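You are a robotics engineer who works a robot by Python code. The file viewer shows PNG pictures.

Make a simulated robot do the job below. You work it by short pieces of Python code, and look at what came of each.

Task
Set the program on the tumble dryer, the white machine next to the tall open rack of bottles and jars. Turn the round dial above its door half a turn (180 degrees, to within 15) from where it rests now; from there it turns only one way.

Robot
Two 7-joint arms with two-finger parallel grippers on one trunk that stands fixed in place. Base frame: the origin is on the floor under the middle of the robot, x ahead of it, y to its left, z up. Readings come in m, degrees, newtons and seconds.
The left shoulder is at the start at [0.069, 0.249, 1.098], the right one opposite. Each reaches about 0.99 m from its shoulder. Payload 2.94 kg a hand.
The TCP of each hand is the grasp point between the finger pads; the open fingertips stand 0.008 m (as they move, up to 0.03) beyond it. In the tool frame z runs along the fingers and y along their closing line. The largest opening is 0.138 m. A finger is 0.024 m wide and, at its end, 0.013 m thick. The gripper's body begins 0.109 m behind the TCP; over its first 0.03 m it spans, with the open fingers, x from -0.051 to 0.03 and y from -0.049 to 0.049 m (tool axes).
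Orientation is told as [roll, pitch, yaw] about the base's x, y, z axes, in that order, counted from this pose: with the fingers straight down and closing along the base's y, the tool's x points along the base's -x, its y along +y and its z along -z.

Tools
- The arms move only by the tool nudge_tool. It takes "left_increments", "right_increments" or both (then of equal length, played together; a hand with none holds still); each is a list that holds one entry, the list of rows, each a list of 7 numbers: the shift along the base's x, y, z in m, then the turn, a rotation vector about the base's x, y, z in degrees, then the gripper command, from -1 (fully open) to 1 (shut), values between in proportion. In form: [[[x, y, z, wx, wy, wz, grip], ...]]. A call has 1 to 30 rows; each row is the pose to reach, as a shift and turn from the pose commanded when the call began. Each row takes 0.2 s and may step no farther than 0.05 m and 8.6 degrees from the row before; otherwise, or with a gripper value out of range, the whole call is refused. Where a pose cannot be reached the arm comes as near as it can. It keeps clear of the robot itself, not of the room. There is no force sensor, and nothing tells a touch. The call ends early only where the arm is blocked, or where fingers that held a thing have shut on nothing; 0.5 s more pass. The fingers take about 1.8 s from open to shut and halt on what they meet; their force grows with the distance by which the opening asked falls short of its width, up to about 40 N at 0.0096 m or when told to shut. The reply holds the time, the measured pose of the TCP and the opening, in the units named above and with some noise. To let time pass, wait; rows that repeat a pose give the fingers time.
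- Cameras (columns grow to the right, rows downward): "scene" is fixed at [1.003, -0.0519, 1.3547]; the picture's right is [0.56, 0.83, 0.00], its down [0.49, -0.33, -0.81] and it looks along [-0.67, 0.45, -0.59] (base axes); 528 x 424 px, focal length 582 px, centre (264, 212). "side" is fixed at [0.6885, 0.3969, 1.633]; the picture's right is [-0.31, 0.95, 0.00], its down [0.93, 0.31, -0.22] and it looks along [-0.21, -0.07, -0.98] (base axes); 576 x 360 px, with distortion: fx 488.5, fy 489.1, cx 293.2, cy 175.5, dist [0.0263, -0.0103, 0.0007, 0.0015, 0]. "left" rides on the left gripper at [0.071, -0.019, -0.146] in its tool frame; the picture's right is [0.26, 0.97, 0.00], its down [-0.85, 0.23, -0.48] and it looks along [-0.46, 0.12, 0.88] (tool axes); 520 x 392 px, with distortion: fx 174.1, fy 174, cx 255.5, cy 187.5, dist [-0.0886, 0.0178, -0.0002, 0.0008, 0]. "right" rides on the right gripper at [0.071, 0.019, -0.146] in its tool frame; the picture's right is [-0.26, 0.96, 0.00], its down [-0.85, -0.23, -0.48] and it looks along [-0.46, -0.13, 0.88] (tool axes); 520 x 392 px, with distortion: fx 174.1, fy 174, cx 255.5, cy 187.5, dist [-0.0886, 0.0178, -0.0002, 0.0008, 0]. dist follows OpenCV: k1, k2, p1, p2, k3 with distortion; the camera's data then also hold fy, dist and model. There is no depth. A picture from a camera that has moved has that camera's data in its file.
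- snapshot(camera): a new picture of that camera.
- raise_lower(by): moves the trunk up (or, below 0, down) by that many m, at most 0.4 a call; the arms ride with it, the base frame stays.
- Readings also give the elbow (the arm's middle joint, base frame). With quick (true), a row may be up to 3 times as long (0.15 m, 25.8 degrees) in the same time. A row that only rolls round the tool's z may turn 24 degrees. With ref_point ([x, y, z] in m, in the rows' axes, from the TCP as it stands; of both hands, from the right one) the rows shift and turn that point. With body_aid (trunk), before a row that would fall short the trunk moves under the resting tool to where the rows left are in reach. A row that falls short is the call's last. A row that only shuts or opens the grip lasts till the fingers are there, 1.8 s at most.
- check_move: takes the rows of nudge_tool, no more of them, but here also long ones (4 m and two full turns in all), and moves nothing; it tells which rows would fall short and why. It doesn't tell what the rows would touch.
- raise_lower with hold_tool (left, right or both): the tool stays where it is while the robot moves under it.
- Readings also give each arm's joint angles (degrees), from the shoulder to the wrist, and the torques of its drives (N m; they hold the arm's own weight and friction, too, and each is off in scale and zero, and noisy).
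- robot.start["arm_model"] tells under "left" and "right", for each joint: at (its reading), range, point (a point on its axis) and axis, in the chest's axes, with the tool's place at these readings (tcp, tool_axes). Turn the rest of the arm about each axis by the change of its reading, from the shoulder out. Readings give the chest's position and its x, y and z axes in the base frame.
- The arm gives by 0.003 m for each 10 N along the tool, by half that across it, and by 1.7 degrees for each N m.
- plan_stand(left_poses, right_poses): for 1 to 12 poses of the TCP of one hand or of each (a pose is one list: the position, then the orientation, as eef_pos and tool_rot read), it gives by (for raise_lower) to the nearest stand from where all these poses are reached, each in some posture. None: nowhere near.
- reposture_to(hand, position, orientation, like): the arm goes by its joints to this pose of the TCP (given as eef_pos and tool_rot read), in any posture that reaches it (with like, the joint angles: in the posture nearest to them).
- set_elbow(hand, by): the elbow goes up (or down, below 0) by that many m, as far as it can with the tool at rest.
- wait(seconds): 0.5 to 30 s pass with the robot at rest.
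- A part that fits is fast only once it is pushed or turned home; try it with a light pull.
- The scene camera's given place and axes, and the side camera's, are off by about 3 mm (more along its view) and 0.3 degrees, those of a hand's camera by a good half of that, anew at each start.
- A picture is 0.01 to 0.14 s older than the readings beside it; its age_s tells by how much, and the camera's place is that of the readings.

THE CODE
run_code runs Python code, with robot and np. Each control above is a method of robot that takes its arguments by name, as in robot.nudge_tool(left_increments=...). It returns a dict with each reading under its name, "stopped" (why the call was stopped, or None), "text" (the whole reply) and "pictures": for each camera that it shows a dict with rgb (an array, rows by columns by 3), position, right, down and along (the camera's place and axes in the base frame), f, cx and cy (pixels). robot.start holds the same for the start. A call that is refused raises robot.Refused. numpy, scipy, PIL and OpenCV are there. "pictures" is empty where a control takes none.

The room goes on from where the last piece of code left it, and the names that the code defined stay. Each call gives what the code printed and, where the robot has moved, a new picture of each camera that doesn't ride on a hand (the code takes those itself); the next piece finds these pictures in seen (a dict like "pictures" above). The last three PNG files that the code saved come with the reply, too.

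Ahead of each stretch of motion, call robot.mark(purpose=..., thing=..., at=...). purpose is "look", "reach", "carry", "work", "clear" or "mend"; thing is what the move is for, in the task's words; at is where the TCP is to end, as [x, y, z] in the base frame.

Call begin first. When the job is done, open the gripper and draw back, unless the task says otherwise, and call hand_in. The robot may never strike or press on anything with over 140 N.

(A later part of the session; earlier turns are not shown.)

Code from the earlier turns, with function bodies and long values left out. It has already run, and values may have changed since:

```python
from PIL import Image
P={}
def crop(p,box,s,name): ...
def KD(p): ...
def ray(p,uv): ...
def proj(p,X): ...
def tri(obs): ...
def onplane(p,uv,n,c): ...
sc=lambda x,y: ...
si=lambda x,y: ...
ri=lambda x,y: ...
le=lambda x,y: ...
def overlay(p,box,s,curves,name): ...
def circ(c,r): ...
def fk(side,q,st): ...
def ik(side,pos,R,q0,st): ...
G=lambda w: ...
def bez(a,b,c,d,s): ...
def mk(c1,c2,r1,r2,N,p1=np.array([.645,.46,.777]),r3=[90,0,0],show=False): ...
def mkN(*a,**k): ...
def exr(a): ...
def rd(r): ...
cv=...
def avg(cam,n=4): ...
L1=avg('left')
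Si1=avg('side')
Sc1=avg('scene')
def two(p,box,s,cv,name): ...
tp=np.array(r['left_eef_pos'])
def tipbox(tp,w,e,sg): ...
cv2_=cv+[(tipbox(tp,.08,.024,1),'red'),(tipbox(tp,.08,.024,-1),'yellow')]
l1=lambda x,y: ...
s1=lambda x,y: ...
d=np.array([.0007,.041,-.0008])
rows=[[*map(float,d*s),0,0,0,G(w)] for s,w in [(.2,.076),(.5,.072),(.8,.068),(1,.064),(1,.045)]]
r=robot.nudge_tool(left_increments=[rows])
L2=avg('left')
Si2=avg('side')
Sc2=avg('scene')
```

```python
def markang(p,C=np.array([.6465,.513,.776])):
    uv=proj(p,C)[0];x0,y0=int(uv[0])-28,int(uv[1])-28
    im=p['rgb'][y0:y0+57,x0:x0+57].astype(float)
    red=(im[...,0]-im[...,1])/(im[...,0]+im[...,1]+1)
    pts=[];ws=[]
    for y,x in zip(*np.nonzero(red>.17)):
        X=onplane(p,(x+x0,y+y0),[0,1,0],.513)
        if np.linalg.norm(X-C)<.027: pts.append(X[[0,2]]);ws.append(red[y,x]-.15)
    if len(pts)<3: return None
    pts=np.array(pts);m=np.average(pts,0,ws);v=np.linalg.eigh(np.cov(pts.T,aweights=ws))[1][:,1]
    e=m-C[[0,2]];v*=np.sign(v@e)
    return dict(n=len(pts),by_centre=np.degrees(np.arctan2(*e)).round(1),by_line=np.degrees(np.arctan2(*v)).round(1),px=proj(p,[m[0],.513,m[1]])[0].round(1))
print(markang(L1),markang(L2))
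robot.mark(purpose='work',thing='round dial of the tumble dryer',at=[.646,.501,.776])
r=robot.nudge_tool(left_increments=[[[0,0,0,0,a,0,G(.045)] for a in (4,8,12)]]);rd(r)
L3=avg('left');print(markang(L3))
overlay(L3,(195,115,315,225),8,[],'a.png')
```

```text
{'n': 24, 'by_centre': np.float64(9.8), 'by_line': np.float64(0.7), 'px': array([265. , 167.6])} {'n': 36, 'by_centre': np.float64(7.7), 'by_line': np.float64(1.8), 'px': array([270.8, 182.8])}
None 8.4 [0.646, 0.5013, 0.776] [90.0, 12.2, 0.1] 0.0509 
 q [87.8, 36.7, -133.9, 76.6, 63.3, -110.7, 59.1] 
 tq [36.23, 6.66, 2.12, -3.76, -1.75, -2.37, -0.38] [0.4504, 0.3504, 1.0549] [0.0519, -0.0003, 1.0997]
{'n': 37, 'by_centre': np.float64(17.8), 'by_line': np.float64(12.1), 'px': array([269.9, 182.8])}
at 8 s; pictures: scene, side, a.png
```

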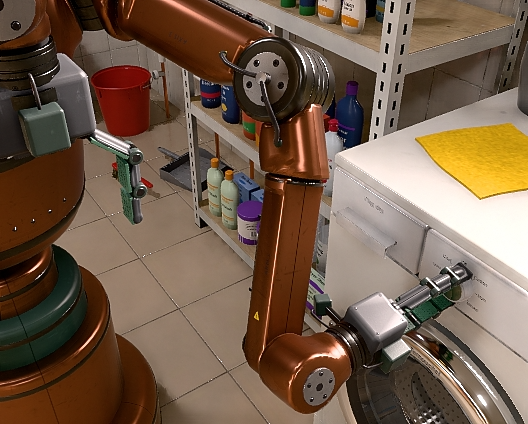

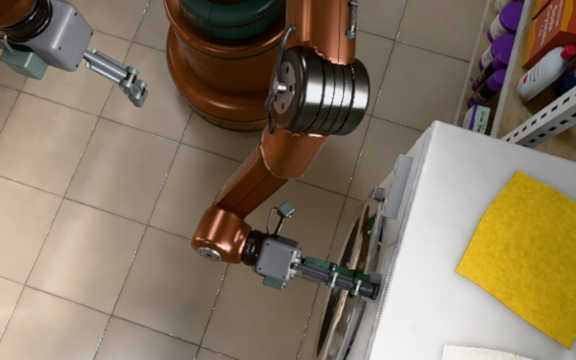

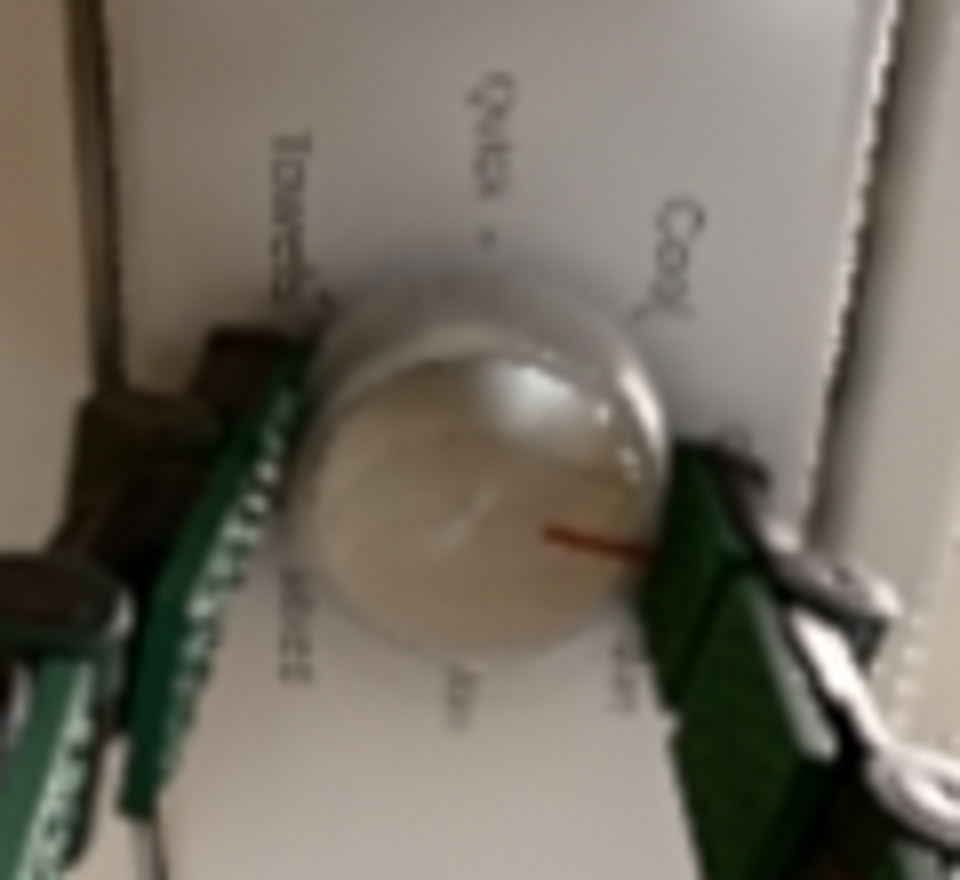

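```python
st=np.array([4,7]+[8.35]*18+[5,2.5]);A=np.cumsum(st)*168/st.sum()
rows=[[0,0,0,0,float(a),0,G(.045)] for a in A]
t=robot.check_move(left_increments=[rows])['text'];print(t)
if t.startswith('every row'):
    robot.mark(purpose='work',thing='round dial of the tumble dryer',at=[.646,.501,.776])
    r=robot.nudge_tool(left_increments=[rows]);rd(r)
    L4=avg('left');print(markang(L4))
    overlay(L4,(195,115,315,225),8,[],'a.png');overlay(avg('scene'),(400,235,500,335),8,[],'b.png')
```

```text
every row is in reach
None 13.3 [0.6447, 0.4987, 0.776] [-89.9, -0.2, -179.8] 0.0509 
 q [91.1, 33.6, -140.7, 77.2, 69.7, -106.5, -106.5] 
 tq [39.11, 6.38, 1.33, -4.43, -3.06, -2.64, -0.35] [0.4581, 0.3294, 1.0712] [0.0516, -0.0003, 1.1003]
{'n': 36, 'by_centre': np.float64(-164.6), 'by_line': np.float64(179.0), 'px': array([269.1, 182.6])}
at 13 s; pictures: scene, side, a.png, b.png
```

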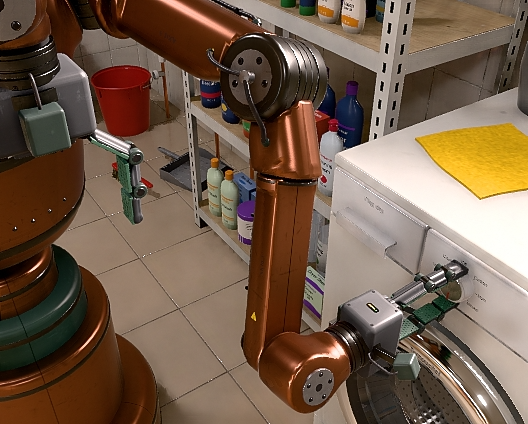

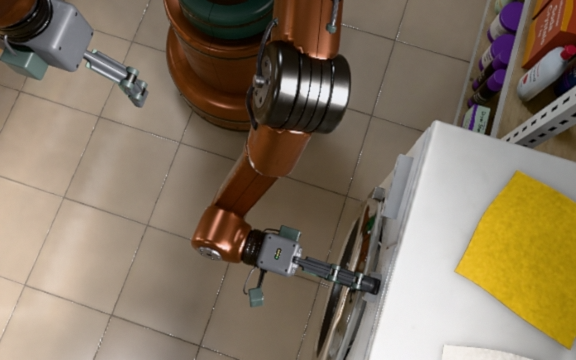

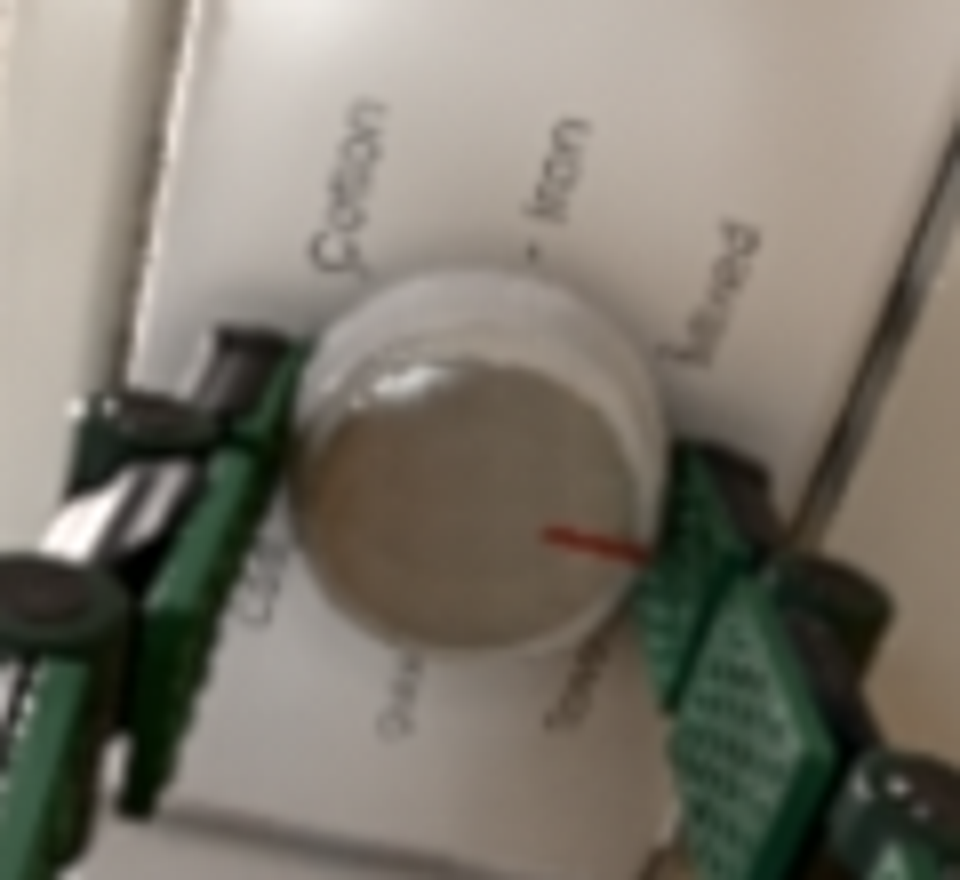

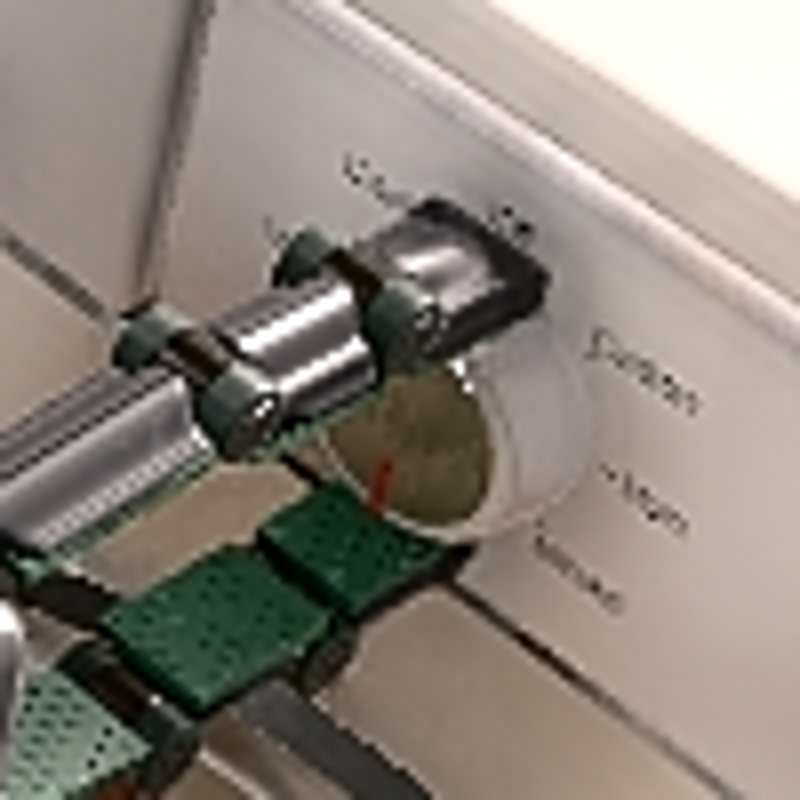

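```python
rows=[[0,0,0,0,0,0,G(.072)]]+[[0,-y,0,0,0,0,G(w)] for y,w in [(.008,.083),(.025,.094),(.047,.107),(.069,.12),(.084,.132),(.09,.138)]]
t=robot.check_move(left_increments=[rows])['text'];print(t)
if t.startswith('every row'):
    robot.mark(purpose='clear',thing='round dial of the tumble dryer',at=[.646,.411,.776])
    r=robot.nudge_tool(left_increments=[rows]);rd(r)
    L5=avg('left');print(markang(L5))
    overlay(L5,(205,105,305,195),9,[],'a.png');overlay(avg('scene'),(400,235,500,335),8,[],'b.png')
```

```text
every row is in reach
None 15.6 [0.644, 0.4097, 0.7764] [-90.1, 0.0, 179.9] 0.1382 
 q [91.1, 26.5, -135.4, 75.5, 73.5, -113.6, -105.6] 
 tq [33.52, 5.19, 2.25, -2.96, -1.2, -1.87, -0.28] [0.4658, 0.2865, 1.0553] [0.0516, -0.0006, 1.1003]
{'n': 17, 'by_centre': np.float64(-160.6), 'by_line': np.float64(179.9), 'px': array([263.5, 155.1])}
at 16 s; pictures: scene, side, a.png, b.png
```

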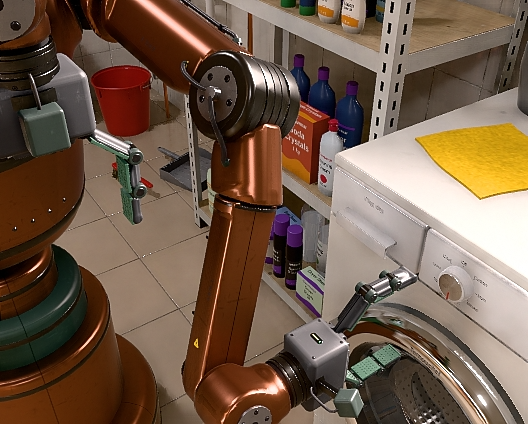

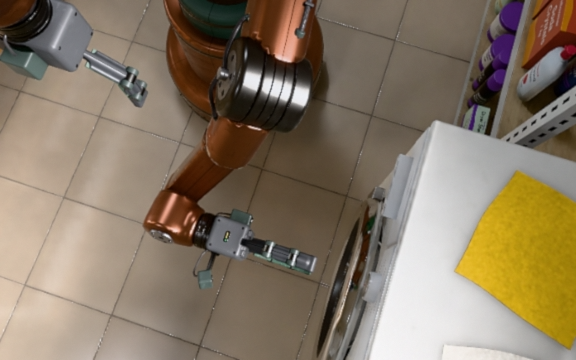

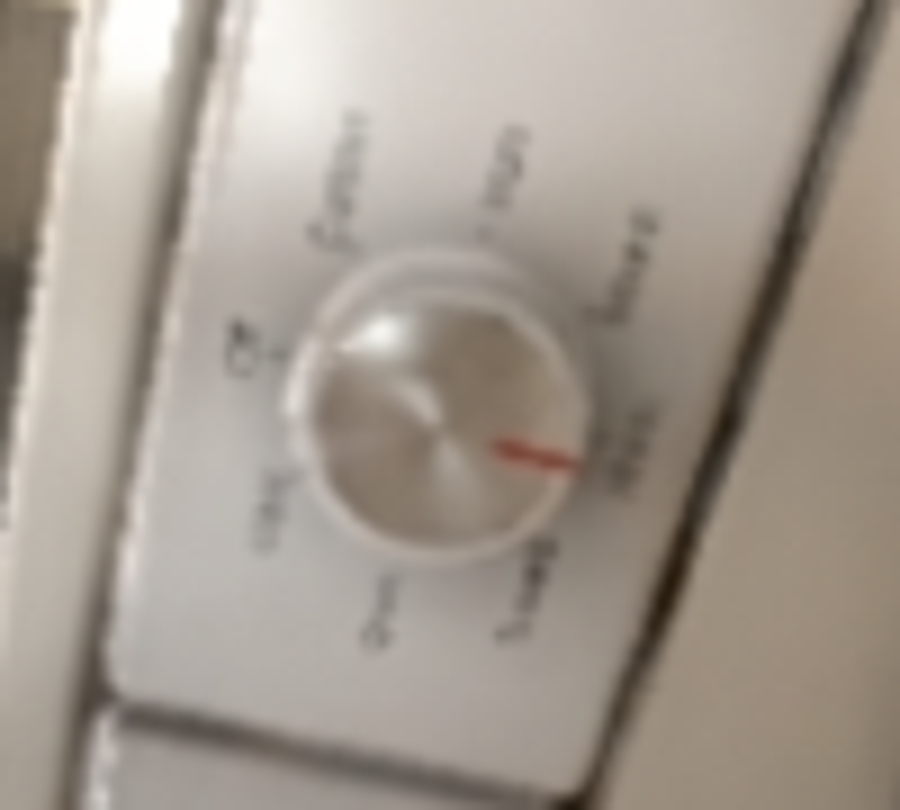

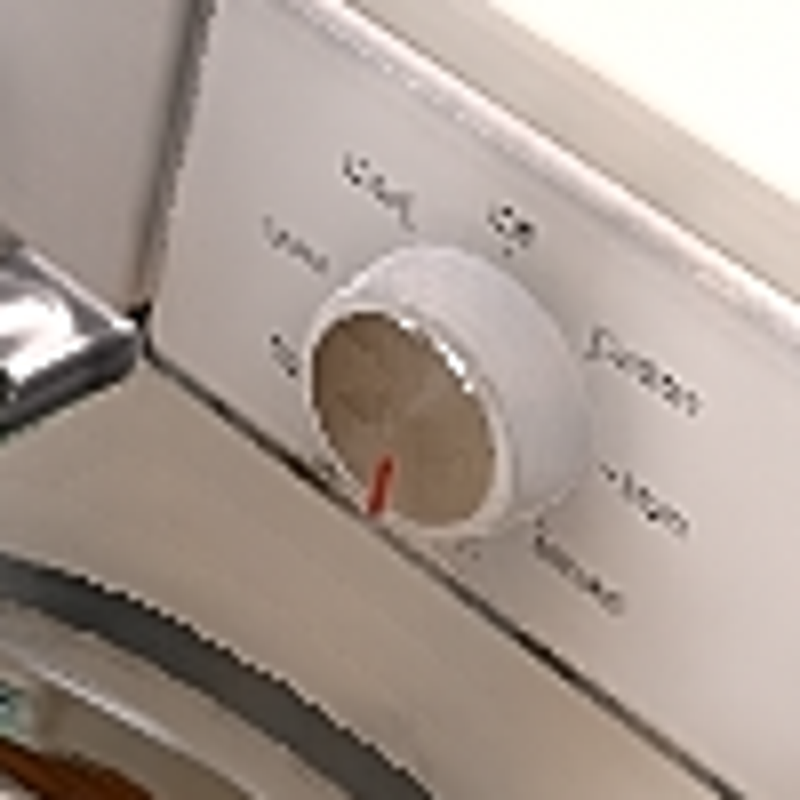

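Request:
hand_in()

```text
Handed in.
```

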